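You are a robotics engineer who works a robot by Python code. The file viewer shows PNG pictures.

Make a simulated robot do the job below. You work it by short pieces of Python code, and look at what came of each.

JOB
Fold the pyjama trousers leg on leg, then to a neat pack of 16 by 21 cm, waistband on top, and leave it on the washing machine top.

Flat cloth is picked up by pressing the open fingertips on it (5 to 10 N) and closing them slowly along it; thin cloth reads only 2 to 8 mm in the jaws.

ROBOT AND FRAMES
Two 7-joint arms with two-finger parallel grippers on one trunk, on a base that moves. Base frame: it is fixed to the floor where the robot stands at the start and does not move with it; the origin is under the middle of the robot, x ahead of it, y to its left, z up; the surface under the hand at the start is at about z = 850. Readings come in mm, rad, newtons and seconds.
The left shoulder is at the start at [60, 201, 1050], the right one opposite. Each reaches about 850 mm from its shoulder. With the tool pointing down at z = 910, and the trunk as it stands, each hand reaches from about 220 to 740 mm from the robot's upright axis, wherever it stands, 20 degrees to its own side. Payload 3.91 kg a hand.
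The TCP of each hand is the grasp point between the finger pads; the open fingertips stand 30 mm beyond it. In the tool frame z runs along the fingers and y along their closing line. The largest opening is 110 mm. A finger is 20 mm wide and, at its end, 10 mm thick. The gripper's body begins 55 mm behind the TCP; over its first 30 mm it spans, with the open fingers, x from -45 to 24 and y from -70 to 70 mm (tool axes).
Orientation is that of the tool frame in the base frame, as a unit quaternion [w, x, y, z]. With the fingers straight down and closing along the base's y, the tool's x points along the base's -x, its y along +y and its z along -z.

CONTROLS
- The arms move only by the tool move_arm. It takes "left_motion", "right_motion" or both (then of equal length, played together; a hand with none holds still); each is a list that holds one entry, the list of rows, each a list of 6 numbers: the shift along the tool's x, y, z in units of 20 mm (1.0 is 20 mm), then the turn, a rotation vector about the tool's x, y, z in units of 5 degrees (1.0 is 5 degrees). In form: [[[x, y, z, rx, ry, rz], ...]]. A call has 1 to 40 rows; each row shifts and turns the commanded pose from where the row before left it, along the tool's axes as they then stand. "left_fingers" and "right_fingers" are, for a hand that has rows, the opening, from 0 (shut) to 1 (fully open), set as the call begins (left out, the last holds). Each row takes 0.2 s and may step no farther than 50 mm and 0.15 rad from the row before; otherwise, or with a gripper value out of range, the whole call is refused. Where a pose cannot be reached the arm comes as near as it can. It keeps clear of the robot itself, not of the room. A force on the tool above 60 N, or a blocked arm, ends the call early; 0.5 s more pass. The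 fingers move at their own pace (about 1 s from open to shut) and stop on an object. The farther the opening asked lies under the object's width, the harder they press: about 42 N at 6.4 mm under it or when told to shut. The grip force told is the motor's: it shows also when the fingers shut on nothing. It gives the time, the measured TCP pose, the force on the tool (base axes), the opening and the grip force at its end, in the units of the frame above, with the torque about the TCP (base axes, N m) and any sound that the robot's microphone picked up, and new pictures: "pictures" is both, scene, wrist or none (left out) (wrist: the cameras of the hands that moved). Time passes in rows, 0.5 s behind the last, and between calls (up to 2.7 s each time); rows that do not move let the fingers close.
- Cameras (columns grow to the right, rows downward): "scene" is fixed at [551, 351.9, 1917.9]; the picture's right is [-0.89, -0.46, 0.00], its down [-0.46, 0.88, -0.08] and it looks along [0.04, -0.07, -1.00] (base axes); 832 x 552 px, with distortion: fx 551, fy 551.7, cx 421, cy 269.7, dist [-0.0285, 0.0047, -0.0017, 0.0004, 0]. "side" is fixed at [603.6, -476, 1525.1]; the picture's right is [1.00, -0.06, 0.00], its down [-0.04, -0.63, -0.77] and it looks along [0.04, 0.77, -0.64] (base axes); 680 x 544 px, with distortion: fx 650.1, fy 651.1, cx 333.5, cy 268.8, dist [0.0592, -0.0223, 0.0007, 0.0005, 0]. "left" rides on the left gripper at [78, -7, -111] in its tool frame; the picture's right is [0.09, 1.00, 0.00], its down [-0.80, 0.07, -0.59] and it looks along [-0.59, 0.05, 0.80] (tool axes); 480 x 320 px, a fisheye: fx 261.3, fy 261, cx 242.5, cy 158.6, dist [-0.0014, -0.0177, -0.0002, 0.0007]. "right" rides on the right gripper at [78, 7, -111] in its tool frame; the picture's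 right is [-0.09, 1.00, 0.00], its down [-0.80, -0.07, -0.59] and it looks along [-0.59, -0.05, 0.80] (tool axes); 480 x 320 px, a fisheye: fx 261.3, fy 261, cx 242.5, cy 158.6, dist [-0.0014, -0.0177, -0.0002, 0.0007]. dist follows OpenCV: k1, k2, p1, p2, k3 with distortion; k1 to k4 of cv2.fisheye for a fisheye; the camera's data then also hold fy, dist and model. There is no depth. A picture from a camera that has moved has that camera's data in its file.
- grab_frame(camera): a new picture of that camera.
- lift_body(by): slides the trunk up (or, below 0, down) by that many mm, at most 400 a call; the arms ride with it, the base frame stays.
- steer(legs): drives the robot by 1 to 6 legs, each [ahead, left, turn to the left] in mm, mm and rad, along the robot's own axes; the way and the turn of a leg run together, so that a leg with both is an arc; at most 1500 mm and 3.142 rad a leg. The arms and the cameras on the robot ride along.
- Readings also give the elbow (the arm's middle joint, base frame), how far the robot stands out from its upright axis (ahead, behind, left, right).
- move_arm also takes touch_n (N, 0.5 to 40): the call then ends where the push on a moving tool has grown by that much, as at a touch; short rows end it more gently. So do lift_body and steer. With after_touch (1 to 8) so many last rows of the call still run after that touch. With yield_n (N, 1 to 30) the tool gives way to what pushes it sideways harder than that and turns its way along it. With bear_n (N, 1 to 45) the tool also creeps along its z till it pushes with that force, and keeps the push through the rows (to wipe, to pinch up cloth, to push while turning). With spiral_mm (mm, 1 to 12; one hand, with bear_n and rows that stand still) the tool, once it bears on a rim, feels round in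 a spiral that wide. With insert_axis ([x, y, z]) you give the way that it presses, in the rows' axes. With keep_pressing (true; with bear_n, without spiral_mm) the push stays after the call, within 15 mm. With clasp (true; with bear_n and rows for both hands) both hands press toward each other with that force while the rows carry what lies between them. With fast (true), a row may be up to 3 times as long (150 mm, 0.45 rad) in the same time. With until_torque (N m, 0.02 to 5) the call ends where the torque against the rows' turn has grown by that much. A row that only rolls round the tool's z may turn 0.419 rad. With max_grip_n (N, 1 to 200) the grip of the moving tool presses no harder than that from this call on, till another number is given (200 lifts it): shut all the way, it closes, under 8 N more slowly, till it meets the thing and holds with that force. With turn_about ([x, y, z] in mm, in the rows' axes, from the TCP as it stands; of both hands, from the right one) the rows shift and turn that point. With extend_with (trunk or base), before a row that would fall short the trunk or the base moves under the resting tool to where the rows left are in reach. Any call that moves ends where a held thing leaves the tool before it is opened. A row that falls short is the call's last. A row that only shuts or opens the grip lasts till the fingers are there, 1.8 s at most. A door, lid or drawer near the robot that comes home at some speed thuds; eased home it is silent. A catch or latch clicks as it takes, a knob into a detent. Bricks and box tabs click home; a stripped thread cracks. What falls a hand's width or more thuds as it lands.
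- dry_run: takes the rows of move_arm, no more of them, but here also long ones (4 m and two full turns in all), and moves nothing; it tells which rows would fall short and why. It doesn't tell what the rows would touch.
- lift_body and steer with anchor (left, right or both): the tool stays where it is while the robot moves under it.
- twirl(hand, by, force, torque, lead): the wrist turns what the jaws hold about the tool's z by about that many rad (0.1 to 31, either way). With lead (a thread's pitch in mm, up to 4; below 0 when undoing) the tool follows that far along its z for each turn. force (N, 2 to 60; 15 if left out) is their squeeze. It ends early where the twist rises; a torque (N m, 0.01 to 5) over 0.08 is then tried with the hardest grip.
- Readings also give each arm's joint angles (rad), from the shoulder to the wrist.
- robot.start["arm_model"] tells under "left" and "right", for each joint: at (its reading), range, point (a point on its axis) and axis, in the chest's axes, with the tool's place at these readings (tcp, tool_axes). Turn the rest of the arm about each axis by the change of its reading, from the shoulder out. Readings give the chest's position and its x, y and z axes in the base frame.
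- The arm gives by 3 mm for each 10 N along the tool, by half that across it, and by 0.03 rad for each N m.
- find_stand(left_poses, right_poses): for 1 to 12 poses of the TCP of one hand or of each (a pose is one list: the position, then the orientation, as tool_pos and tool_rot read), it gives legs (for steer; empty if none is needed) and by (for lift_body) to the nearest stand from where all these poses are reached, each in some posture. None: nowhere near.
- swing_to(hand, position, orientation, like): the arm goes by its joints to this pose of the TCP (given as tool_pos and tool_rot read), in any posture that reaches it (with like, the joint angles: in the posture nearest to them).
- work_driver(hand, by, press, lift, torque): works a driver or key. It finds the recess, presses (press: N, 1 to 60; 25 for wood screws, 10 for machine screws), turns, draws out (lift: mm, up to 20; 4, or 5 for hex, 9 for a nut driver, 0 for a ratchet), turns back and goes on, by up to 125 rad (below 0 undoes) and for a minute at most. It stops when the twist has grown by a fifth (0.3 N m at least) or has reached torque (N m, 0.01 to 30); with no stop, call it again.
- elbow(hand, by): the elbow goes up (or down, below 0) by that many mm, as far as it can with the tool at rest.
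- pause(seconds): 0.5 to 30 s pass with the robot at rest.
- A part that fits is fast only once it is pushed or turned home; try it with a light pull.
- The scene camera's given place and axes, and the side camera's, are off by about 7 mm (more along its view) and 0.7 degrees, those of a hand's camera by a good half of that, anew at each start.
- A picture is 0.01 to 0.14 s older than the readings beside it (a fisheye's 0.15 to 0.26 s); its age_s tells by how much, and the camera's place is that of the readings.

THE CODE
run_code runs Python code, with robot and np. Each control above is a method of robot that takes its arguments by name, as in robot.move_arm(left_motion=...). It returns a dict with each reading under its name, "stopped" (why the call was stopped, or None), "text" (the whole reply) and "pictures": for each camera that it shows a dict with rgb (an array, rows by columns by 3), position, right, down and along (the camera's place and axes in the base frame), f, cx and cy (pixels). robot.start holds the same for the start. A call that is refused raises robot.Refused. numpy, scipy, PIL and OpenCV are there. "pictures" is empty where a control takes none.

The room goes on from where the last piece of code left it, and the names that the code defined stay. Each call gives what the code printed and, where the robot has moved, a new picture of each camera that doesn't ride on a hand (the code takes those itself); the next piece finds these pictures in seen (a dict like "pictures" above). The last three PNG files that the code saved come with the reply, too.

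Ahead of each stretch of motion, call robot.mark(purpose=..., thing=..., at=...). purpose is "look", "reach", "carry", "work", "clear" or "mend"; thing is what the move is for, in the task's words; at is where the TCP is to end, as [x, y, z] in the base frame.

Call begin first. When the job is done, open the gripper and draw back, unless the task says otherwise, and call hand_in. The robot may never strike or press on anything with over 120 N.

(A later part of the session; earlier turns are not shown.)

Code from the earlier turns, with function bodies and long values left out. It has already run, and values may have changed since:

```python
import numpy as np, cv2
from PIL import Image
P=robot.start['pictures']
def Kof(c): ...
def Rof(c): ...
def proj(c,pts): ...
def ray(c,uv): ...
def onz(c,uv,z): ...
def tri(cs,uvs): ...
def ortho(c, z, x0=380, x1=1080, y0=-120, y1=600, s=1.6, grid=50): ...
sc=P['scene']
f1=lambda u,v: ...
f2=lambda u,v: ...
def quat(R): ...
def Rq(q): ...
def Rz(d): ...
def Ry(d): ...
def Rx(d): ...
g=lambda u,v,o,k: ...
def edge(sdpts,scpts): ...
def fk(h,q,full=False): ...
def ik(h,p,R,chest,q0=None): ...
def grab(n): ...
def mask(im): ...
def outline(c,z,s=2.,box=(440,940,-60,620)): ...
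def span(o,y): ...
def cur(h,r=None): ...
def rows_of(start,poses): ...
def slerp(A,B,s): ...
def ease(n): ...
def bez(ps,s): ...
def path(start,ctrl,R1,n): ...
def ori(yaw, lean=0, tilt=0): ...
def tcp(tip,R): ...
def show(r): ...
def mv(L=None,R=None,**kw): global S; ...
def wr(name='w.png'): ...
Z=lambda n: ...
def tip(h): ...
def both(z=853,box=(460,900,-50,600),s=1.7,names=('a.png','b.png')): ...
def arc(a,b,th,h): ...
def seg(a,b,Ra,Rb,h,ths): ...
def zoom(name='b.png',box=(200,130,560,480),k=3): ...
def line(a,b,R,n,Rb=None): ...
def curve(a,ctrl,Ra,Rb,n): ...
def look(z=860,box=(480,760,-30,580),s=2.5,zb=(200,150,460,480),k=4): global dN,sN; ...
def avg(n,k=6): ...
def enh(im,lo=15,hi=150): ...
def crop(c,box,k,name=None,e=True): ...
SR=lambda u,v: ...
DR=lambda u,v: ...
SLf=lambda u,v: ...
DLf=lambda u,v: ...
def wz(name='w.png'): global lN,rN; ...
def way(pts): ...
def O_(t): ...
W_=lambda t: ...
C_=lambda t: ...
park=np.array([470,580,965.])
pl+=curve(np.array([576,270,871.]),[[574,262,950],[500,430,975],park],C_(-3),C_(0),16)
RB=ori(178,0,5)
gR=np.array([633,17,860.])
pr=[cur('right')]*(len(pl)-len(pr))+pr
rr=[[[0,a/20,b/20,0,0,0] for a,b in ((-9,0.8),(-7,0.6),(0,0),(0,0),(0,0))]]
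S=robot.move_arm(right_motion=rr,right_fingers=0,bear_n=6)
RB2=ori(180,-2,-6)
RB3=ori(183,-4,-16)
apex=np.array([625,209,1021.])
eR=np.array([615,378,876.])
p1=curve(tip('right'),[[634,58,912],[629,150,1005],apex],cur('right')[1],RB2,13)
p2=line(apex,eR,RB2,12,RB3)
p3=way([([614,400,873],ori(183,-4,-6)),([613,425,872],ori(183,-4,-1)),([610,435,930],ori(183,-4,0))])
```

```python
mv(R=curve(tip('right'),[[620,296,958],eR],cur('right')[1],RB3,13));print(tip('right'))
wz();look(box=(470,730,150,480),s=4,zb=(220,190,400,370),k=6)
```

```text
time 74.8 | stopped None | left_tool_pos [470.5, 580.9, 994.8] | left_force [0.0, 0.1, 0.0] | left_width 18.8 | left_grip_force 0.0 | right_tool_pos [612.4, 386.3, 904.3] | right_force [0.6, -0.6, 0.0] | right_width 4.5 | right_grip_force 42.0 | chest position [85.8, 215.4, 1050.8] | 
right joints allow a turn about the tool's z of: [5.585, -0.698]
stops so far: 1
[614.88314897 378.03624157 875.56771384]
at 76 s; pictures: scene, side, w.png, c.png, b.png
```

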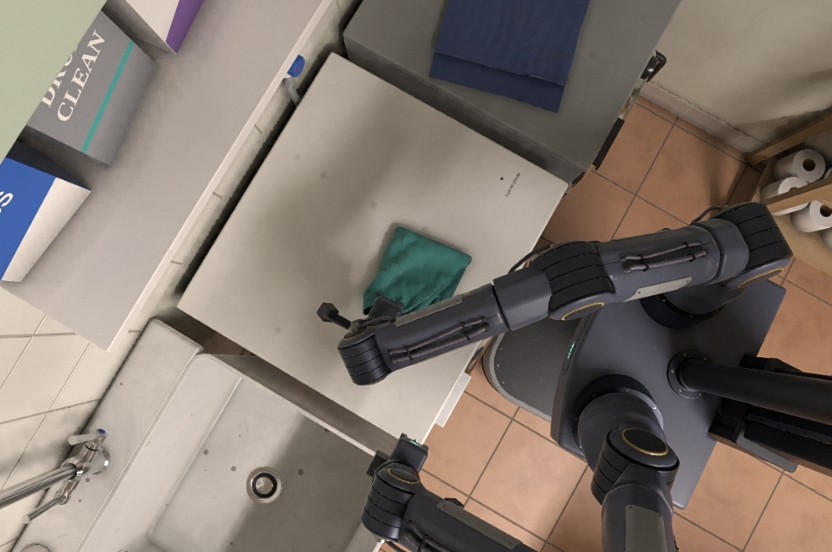

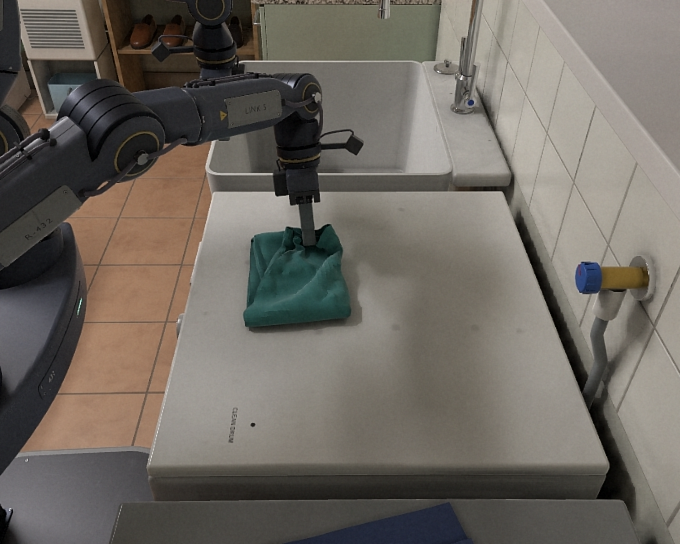

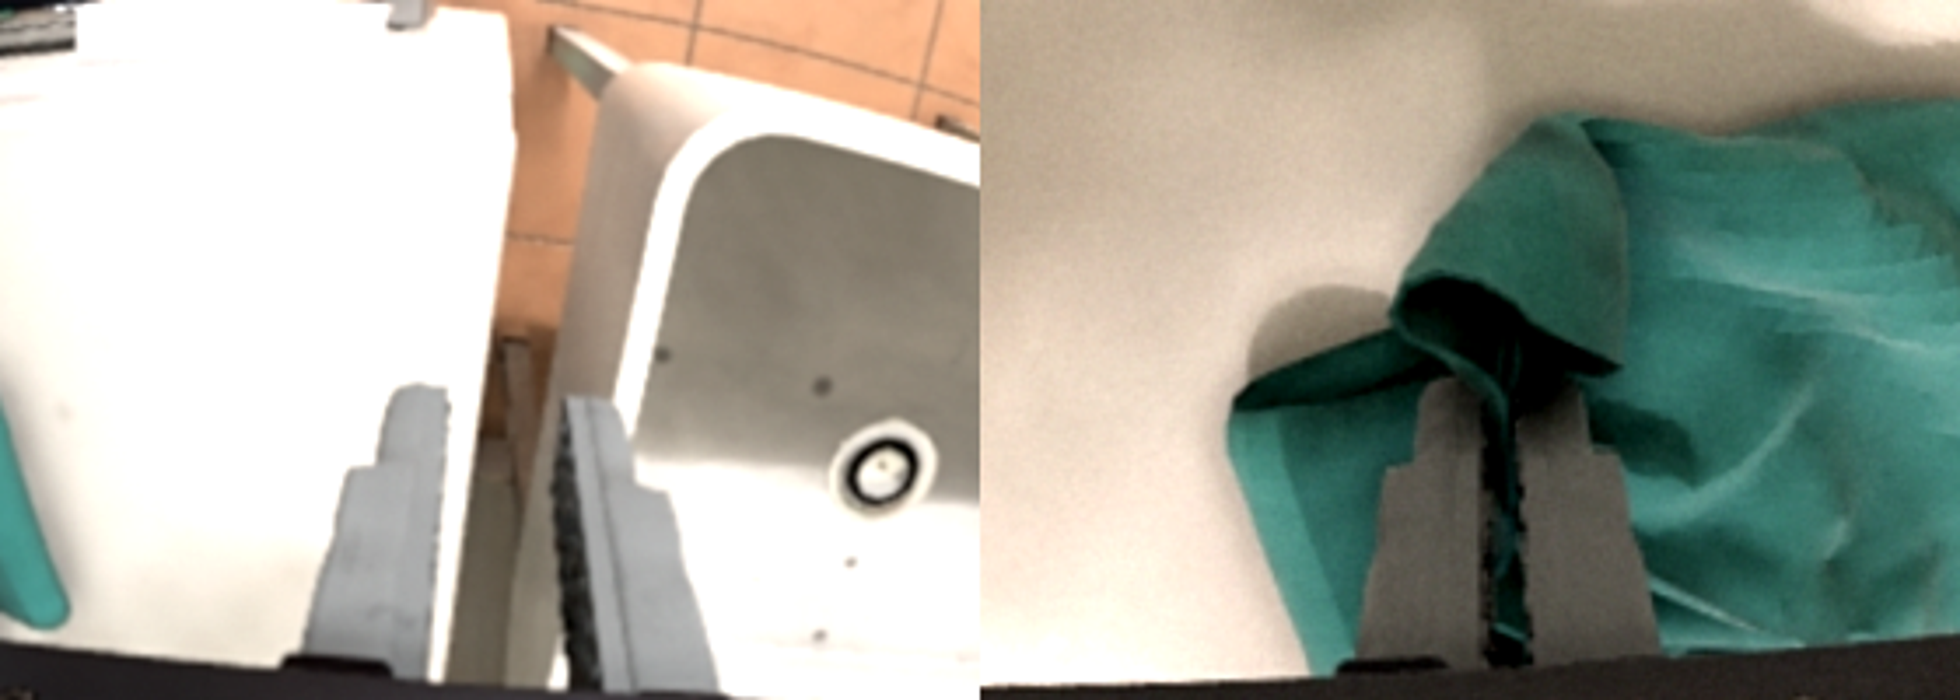

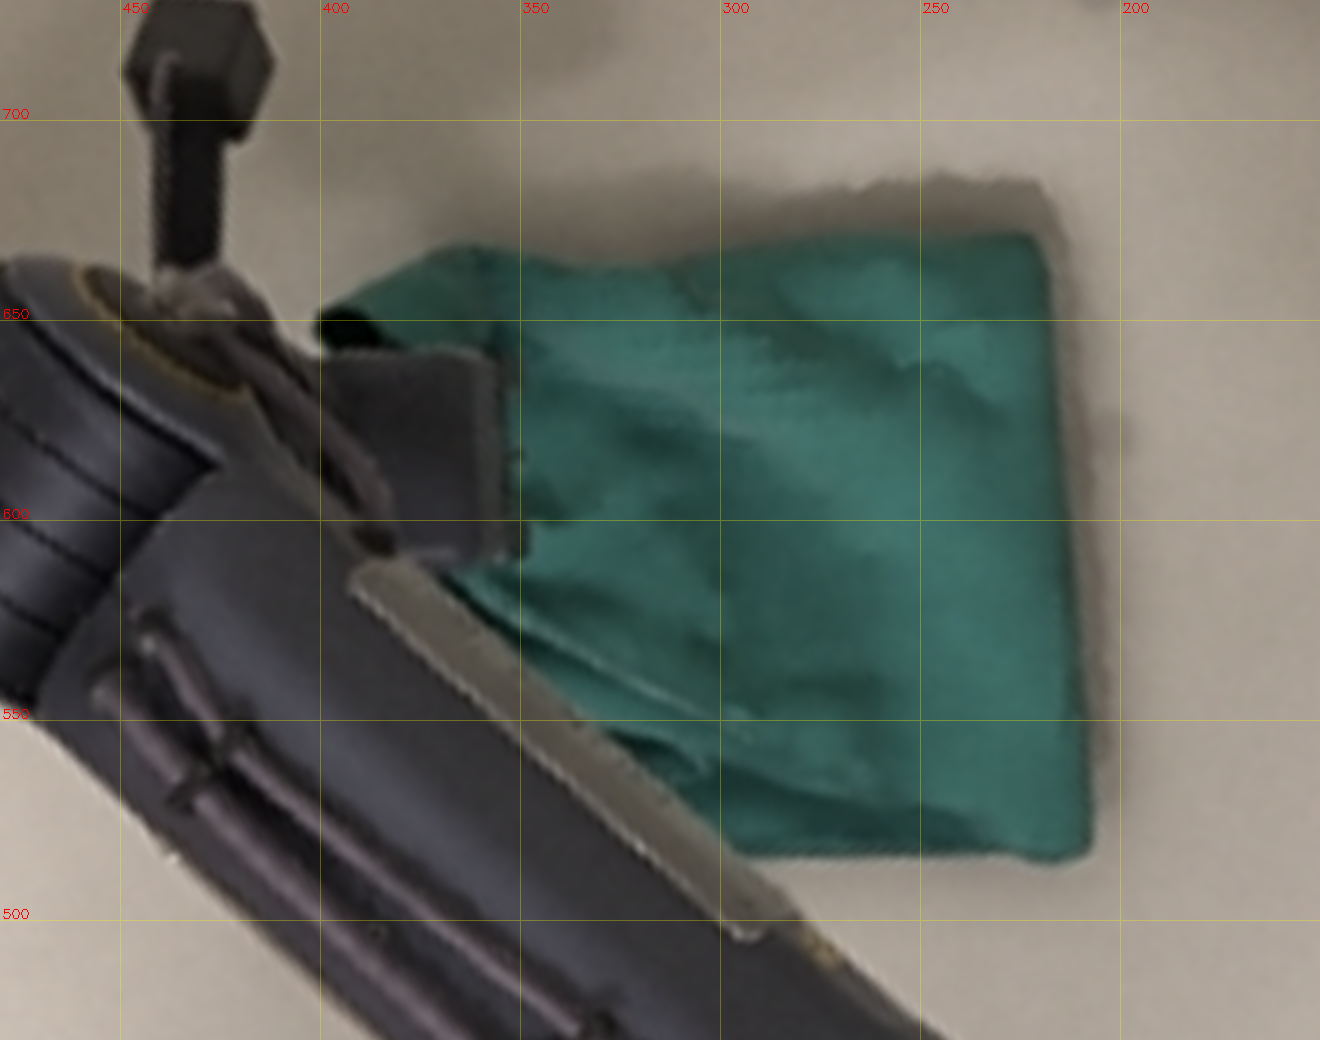

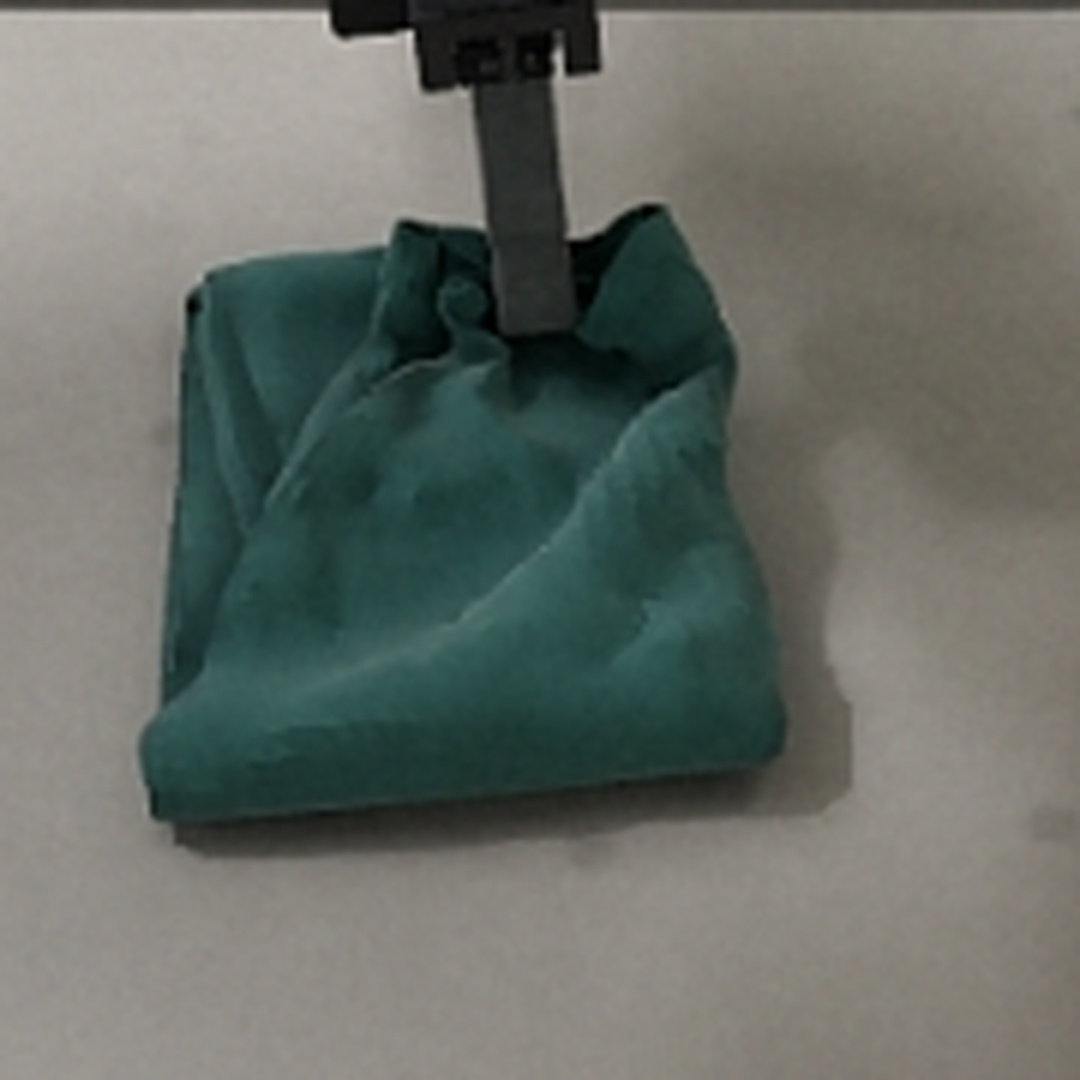

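```python
B_=lambda t:ori(183,-4,t)
pr=way([([615,378,877.5],B_(-15)),([615,381,877.5],B_(-11)),([615,389,876.5],B_(-7)),([614.5,400,875.5],B_(-4)),([614,411,875],B_(-2)),([613.5,421,876],B_(-1)),([613,426,884],B_(0))])
away=np.array([500,170,985.])
pr+=curve(np.array([613,426,884.]),[[610,430,965],[550,320,990],away],B_(0),ori(172),14)
print(robot.dry_run(right_motion=rows_of(cur('right'),pr))['text'])
robot.mark(purpose="clear",thing="pyjama trousers",at=pr[-1][0].round().tolist())
mv(R=pr,right_fingers=0.26)
wz();look(box=(470,730,150,480),s=4,zb=(220,190,400,370),k=6)
```

```text
every row is in reach
time 82.7 | stopped None | left_tool_pos [470.7, 580.5, 994.9] | left_force [0.1, 0.0, -0.1] | left_width 18.8 | left_grip_force 0.1 | right_tool_pos [500.3, 168.6, 1014.4] | right_force [-0.1, 0.0, -0.2] | right_width 28.5 | right_grip_force 0.1 | chest position [85.5, 214.4, 1050.3] | 
right joints allow a turn about the tool's z of: [6.283, -0.873]
stops so far: 1
at 83 s; pictures: scene, side, w.png, c.png, b.png
```

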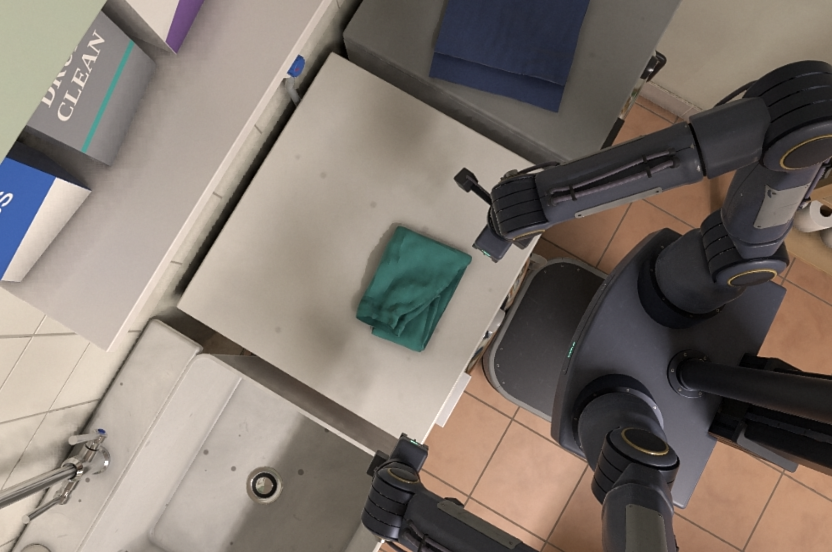

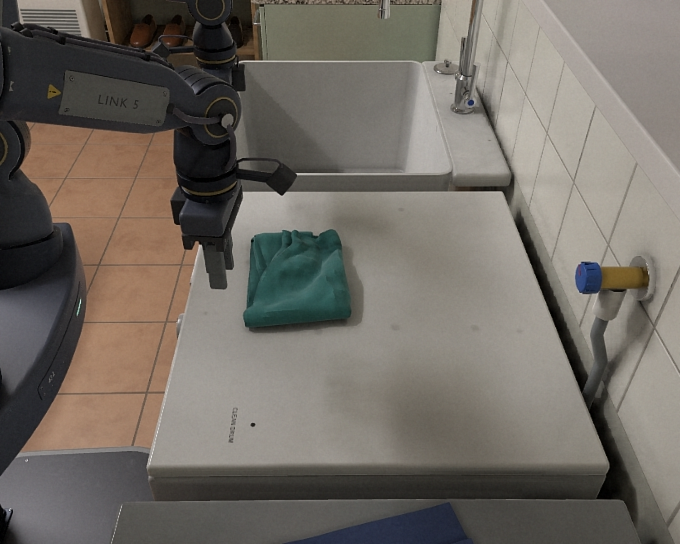

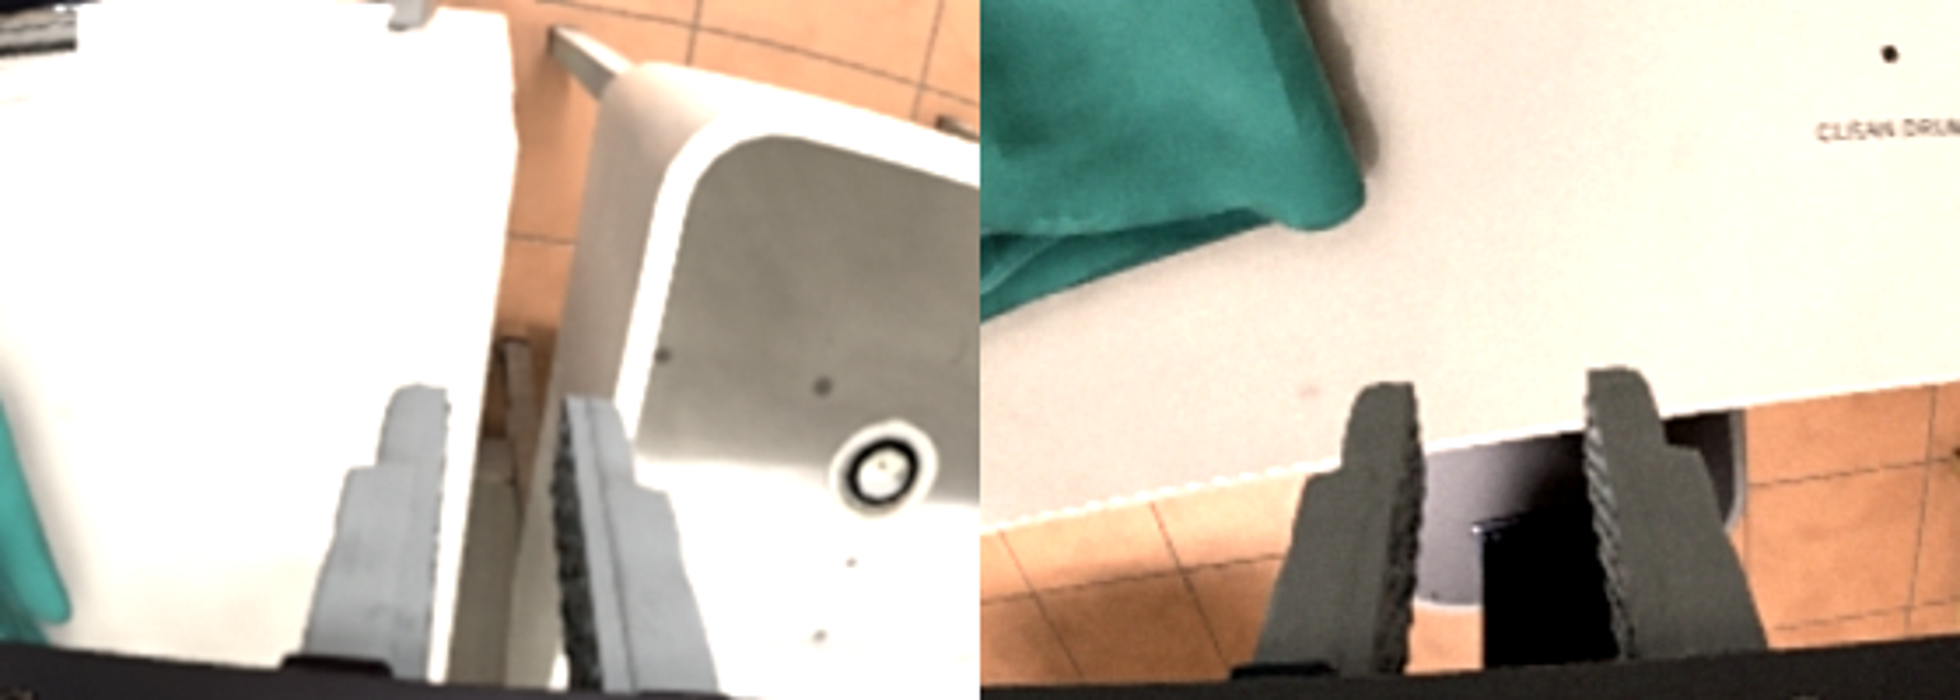

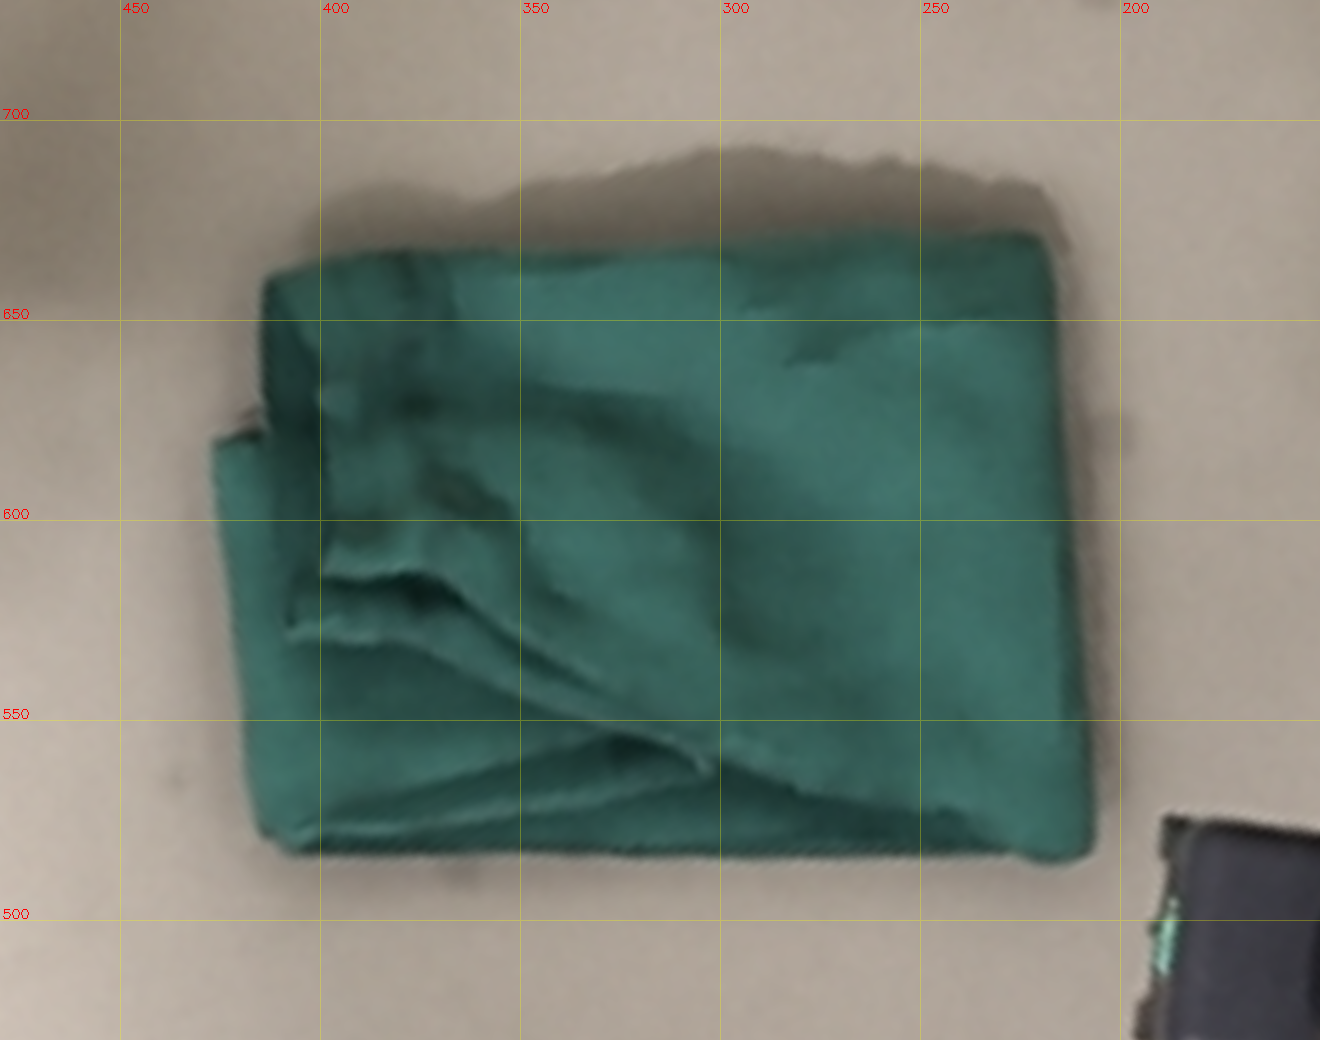

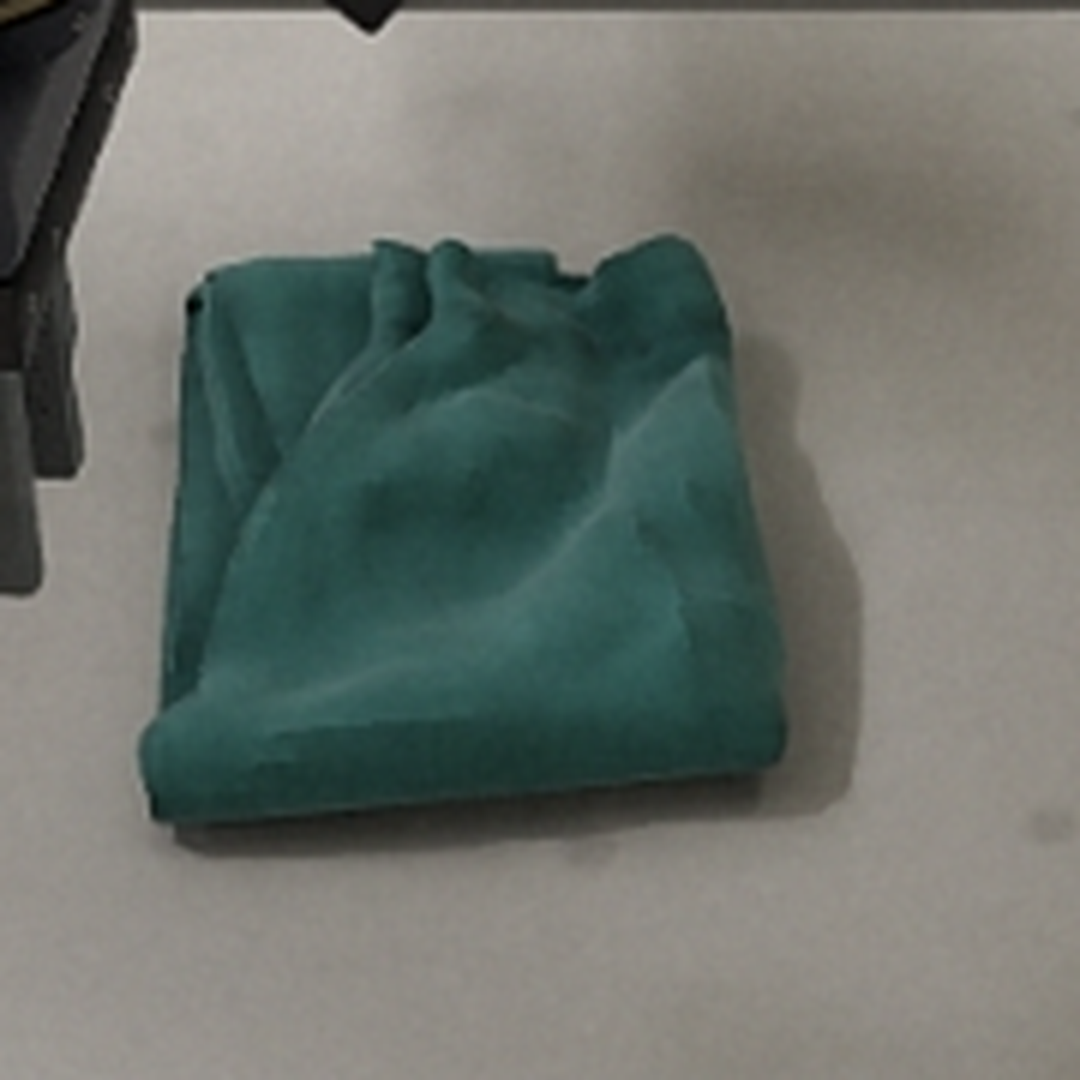

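```python
sN=avg('scene');dN=avg('side')
o=outline(sN,863,s=3.,box=(470,730,150,480)).astype(np.float32)
(c,wh,ang)=cv2.minAreaRect(o);print('rect',np.round(c,1),np.round(wh,1),round(ang,1),'fill',cv2.contourArea(o)/(wh[0]*wh[1]),'axis-aligned',np.ptp(o,axis=0))
D=lambda u,v:np.array(g(u,v,(220,190),6))+[2.7,2.5]
for k,xy,uv in (('waist corner low',(571,408),(377,243)),('waist corner top',(587,399),(440,243)),('waist far',(655,407),(672,237)),('hip corner',(515,216),(143,738))):
    print(k,[np.round(v,1) for v in tri([sN,dN],[proj(sN,[[*xy,860]])[0],D(*uv)])])
Image.fromarray(np.hstack([sc['rgb'][:480,:620],sN['rgb'][:480,:620]])).save('a.png')
lN=avg('left',3);Image.fromarray(np.hstack([P['left']['rgb'],lN['rgb']])).resize((1920,640),Image.LANCZOS).save('w.png')
```

```text
rect [589.6 318. ] [158.3 214.7] 2.6 fill 0.9000746609641036 axis-aligned [156.      218.66667]
waist corner low [array([571.6, 406.9, 879.7]), array([0.9, 0.9])]
waist corner top [array([588.2, 397.9, 885.6]), array([2., 2.])]
waist far [array([654. , 406. , 879.1]), array([0.9, 0.9])]
hip corner [array([515.6, 217.6, 872.6]), array([0.2, 0.2])]
at 83 s; pictures: a.png, w.png
```

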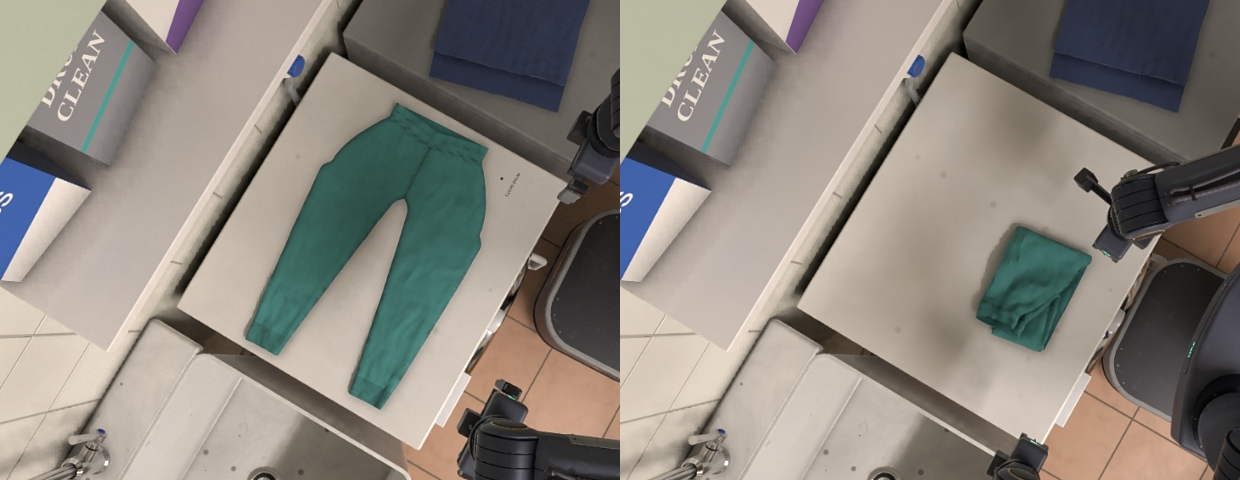

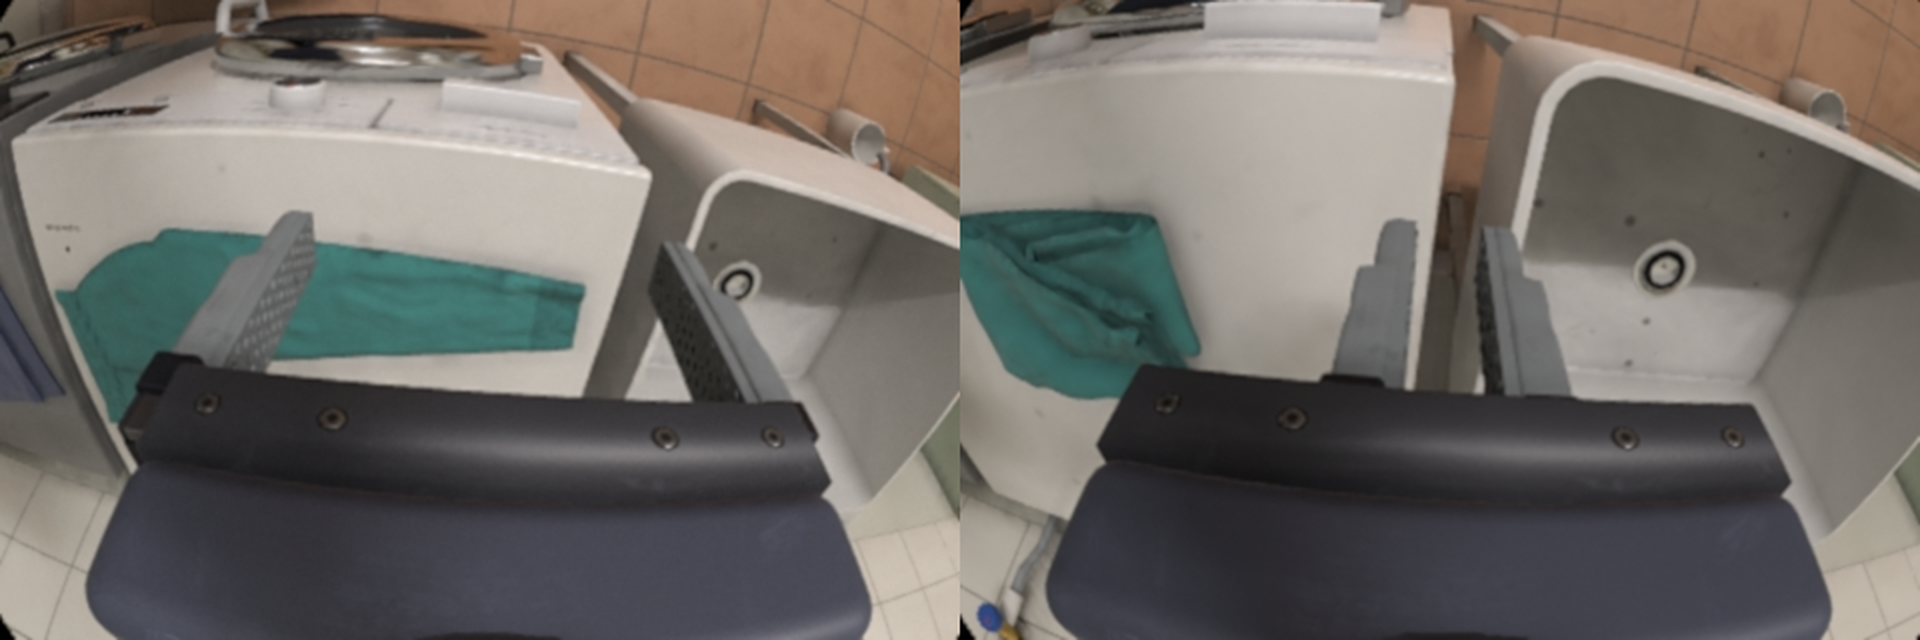

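```python
a=tip('left')+[-30,0,40];b=tip('right')+[-30,-35,40]
robot.mark(purpose="clear",thing="pyjama trousers",at=(b+[0,0,30]).round().tolist())
mv(line(tip('left'),a,cur('left')[1],5),line(tip('right'),b,cur('right')[1],5),left_fingers=1,right_fingers=1)
o=outline(avg('scene',3),863,s=3.,box=(470,730,150,480)).astype(np.float32);print(cv2.minAreaRect(o))
```

```text
time 84.0 | stopped None | left_tool_pos [439.7, 579.8, 1035.0] | left_force [-0.1, 0.2, -0.2] | left_width 110.0 | left_grip_force 0.1 | right_tool_pos [470.5, 134.0, 1054.3] | right_force [-0.6, -0.2, -0.1] | right_width 110.0 | right_grip_force 0.0 | chest position [85.0, 214.2, 1050.3] | 
left joints allow a turn about the tool's z of: [2.793, -3.142]
right joints allow a turn about the tool's z of: [6.283, -0.698]
stops so far: 1
((589.472412109375, 317.843994140625), (158.41236877441406, 214.2964630126953), 2.8034722805023193)
at 84 s; pictures: scene, side
```

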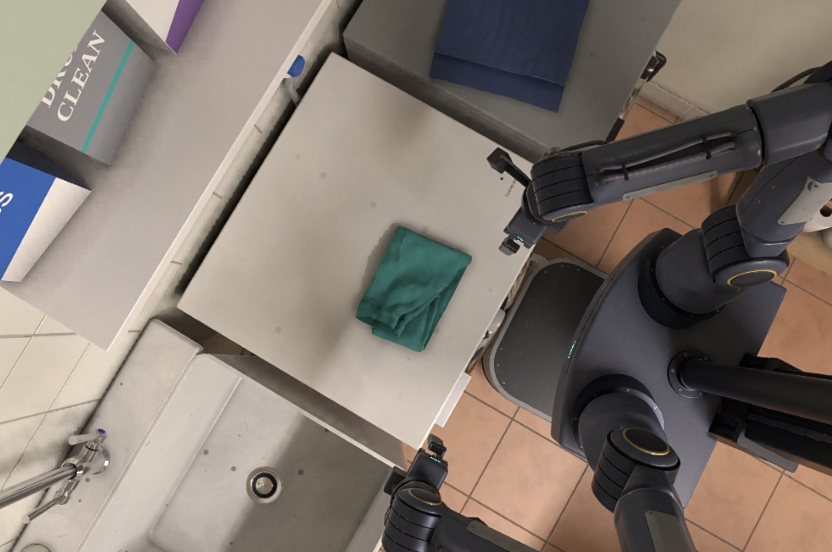

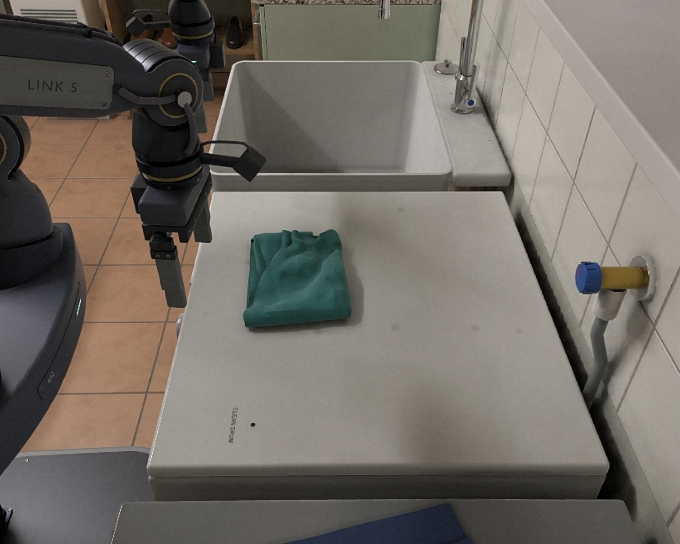

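Request:
hand_in()

```text
Handed in.
```

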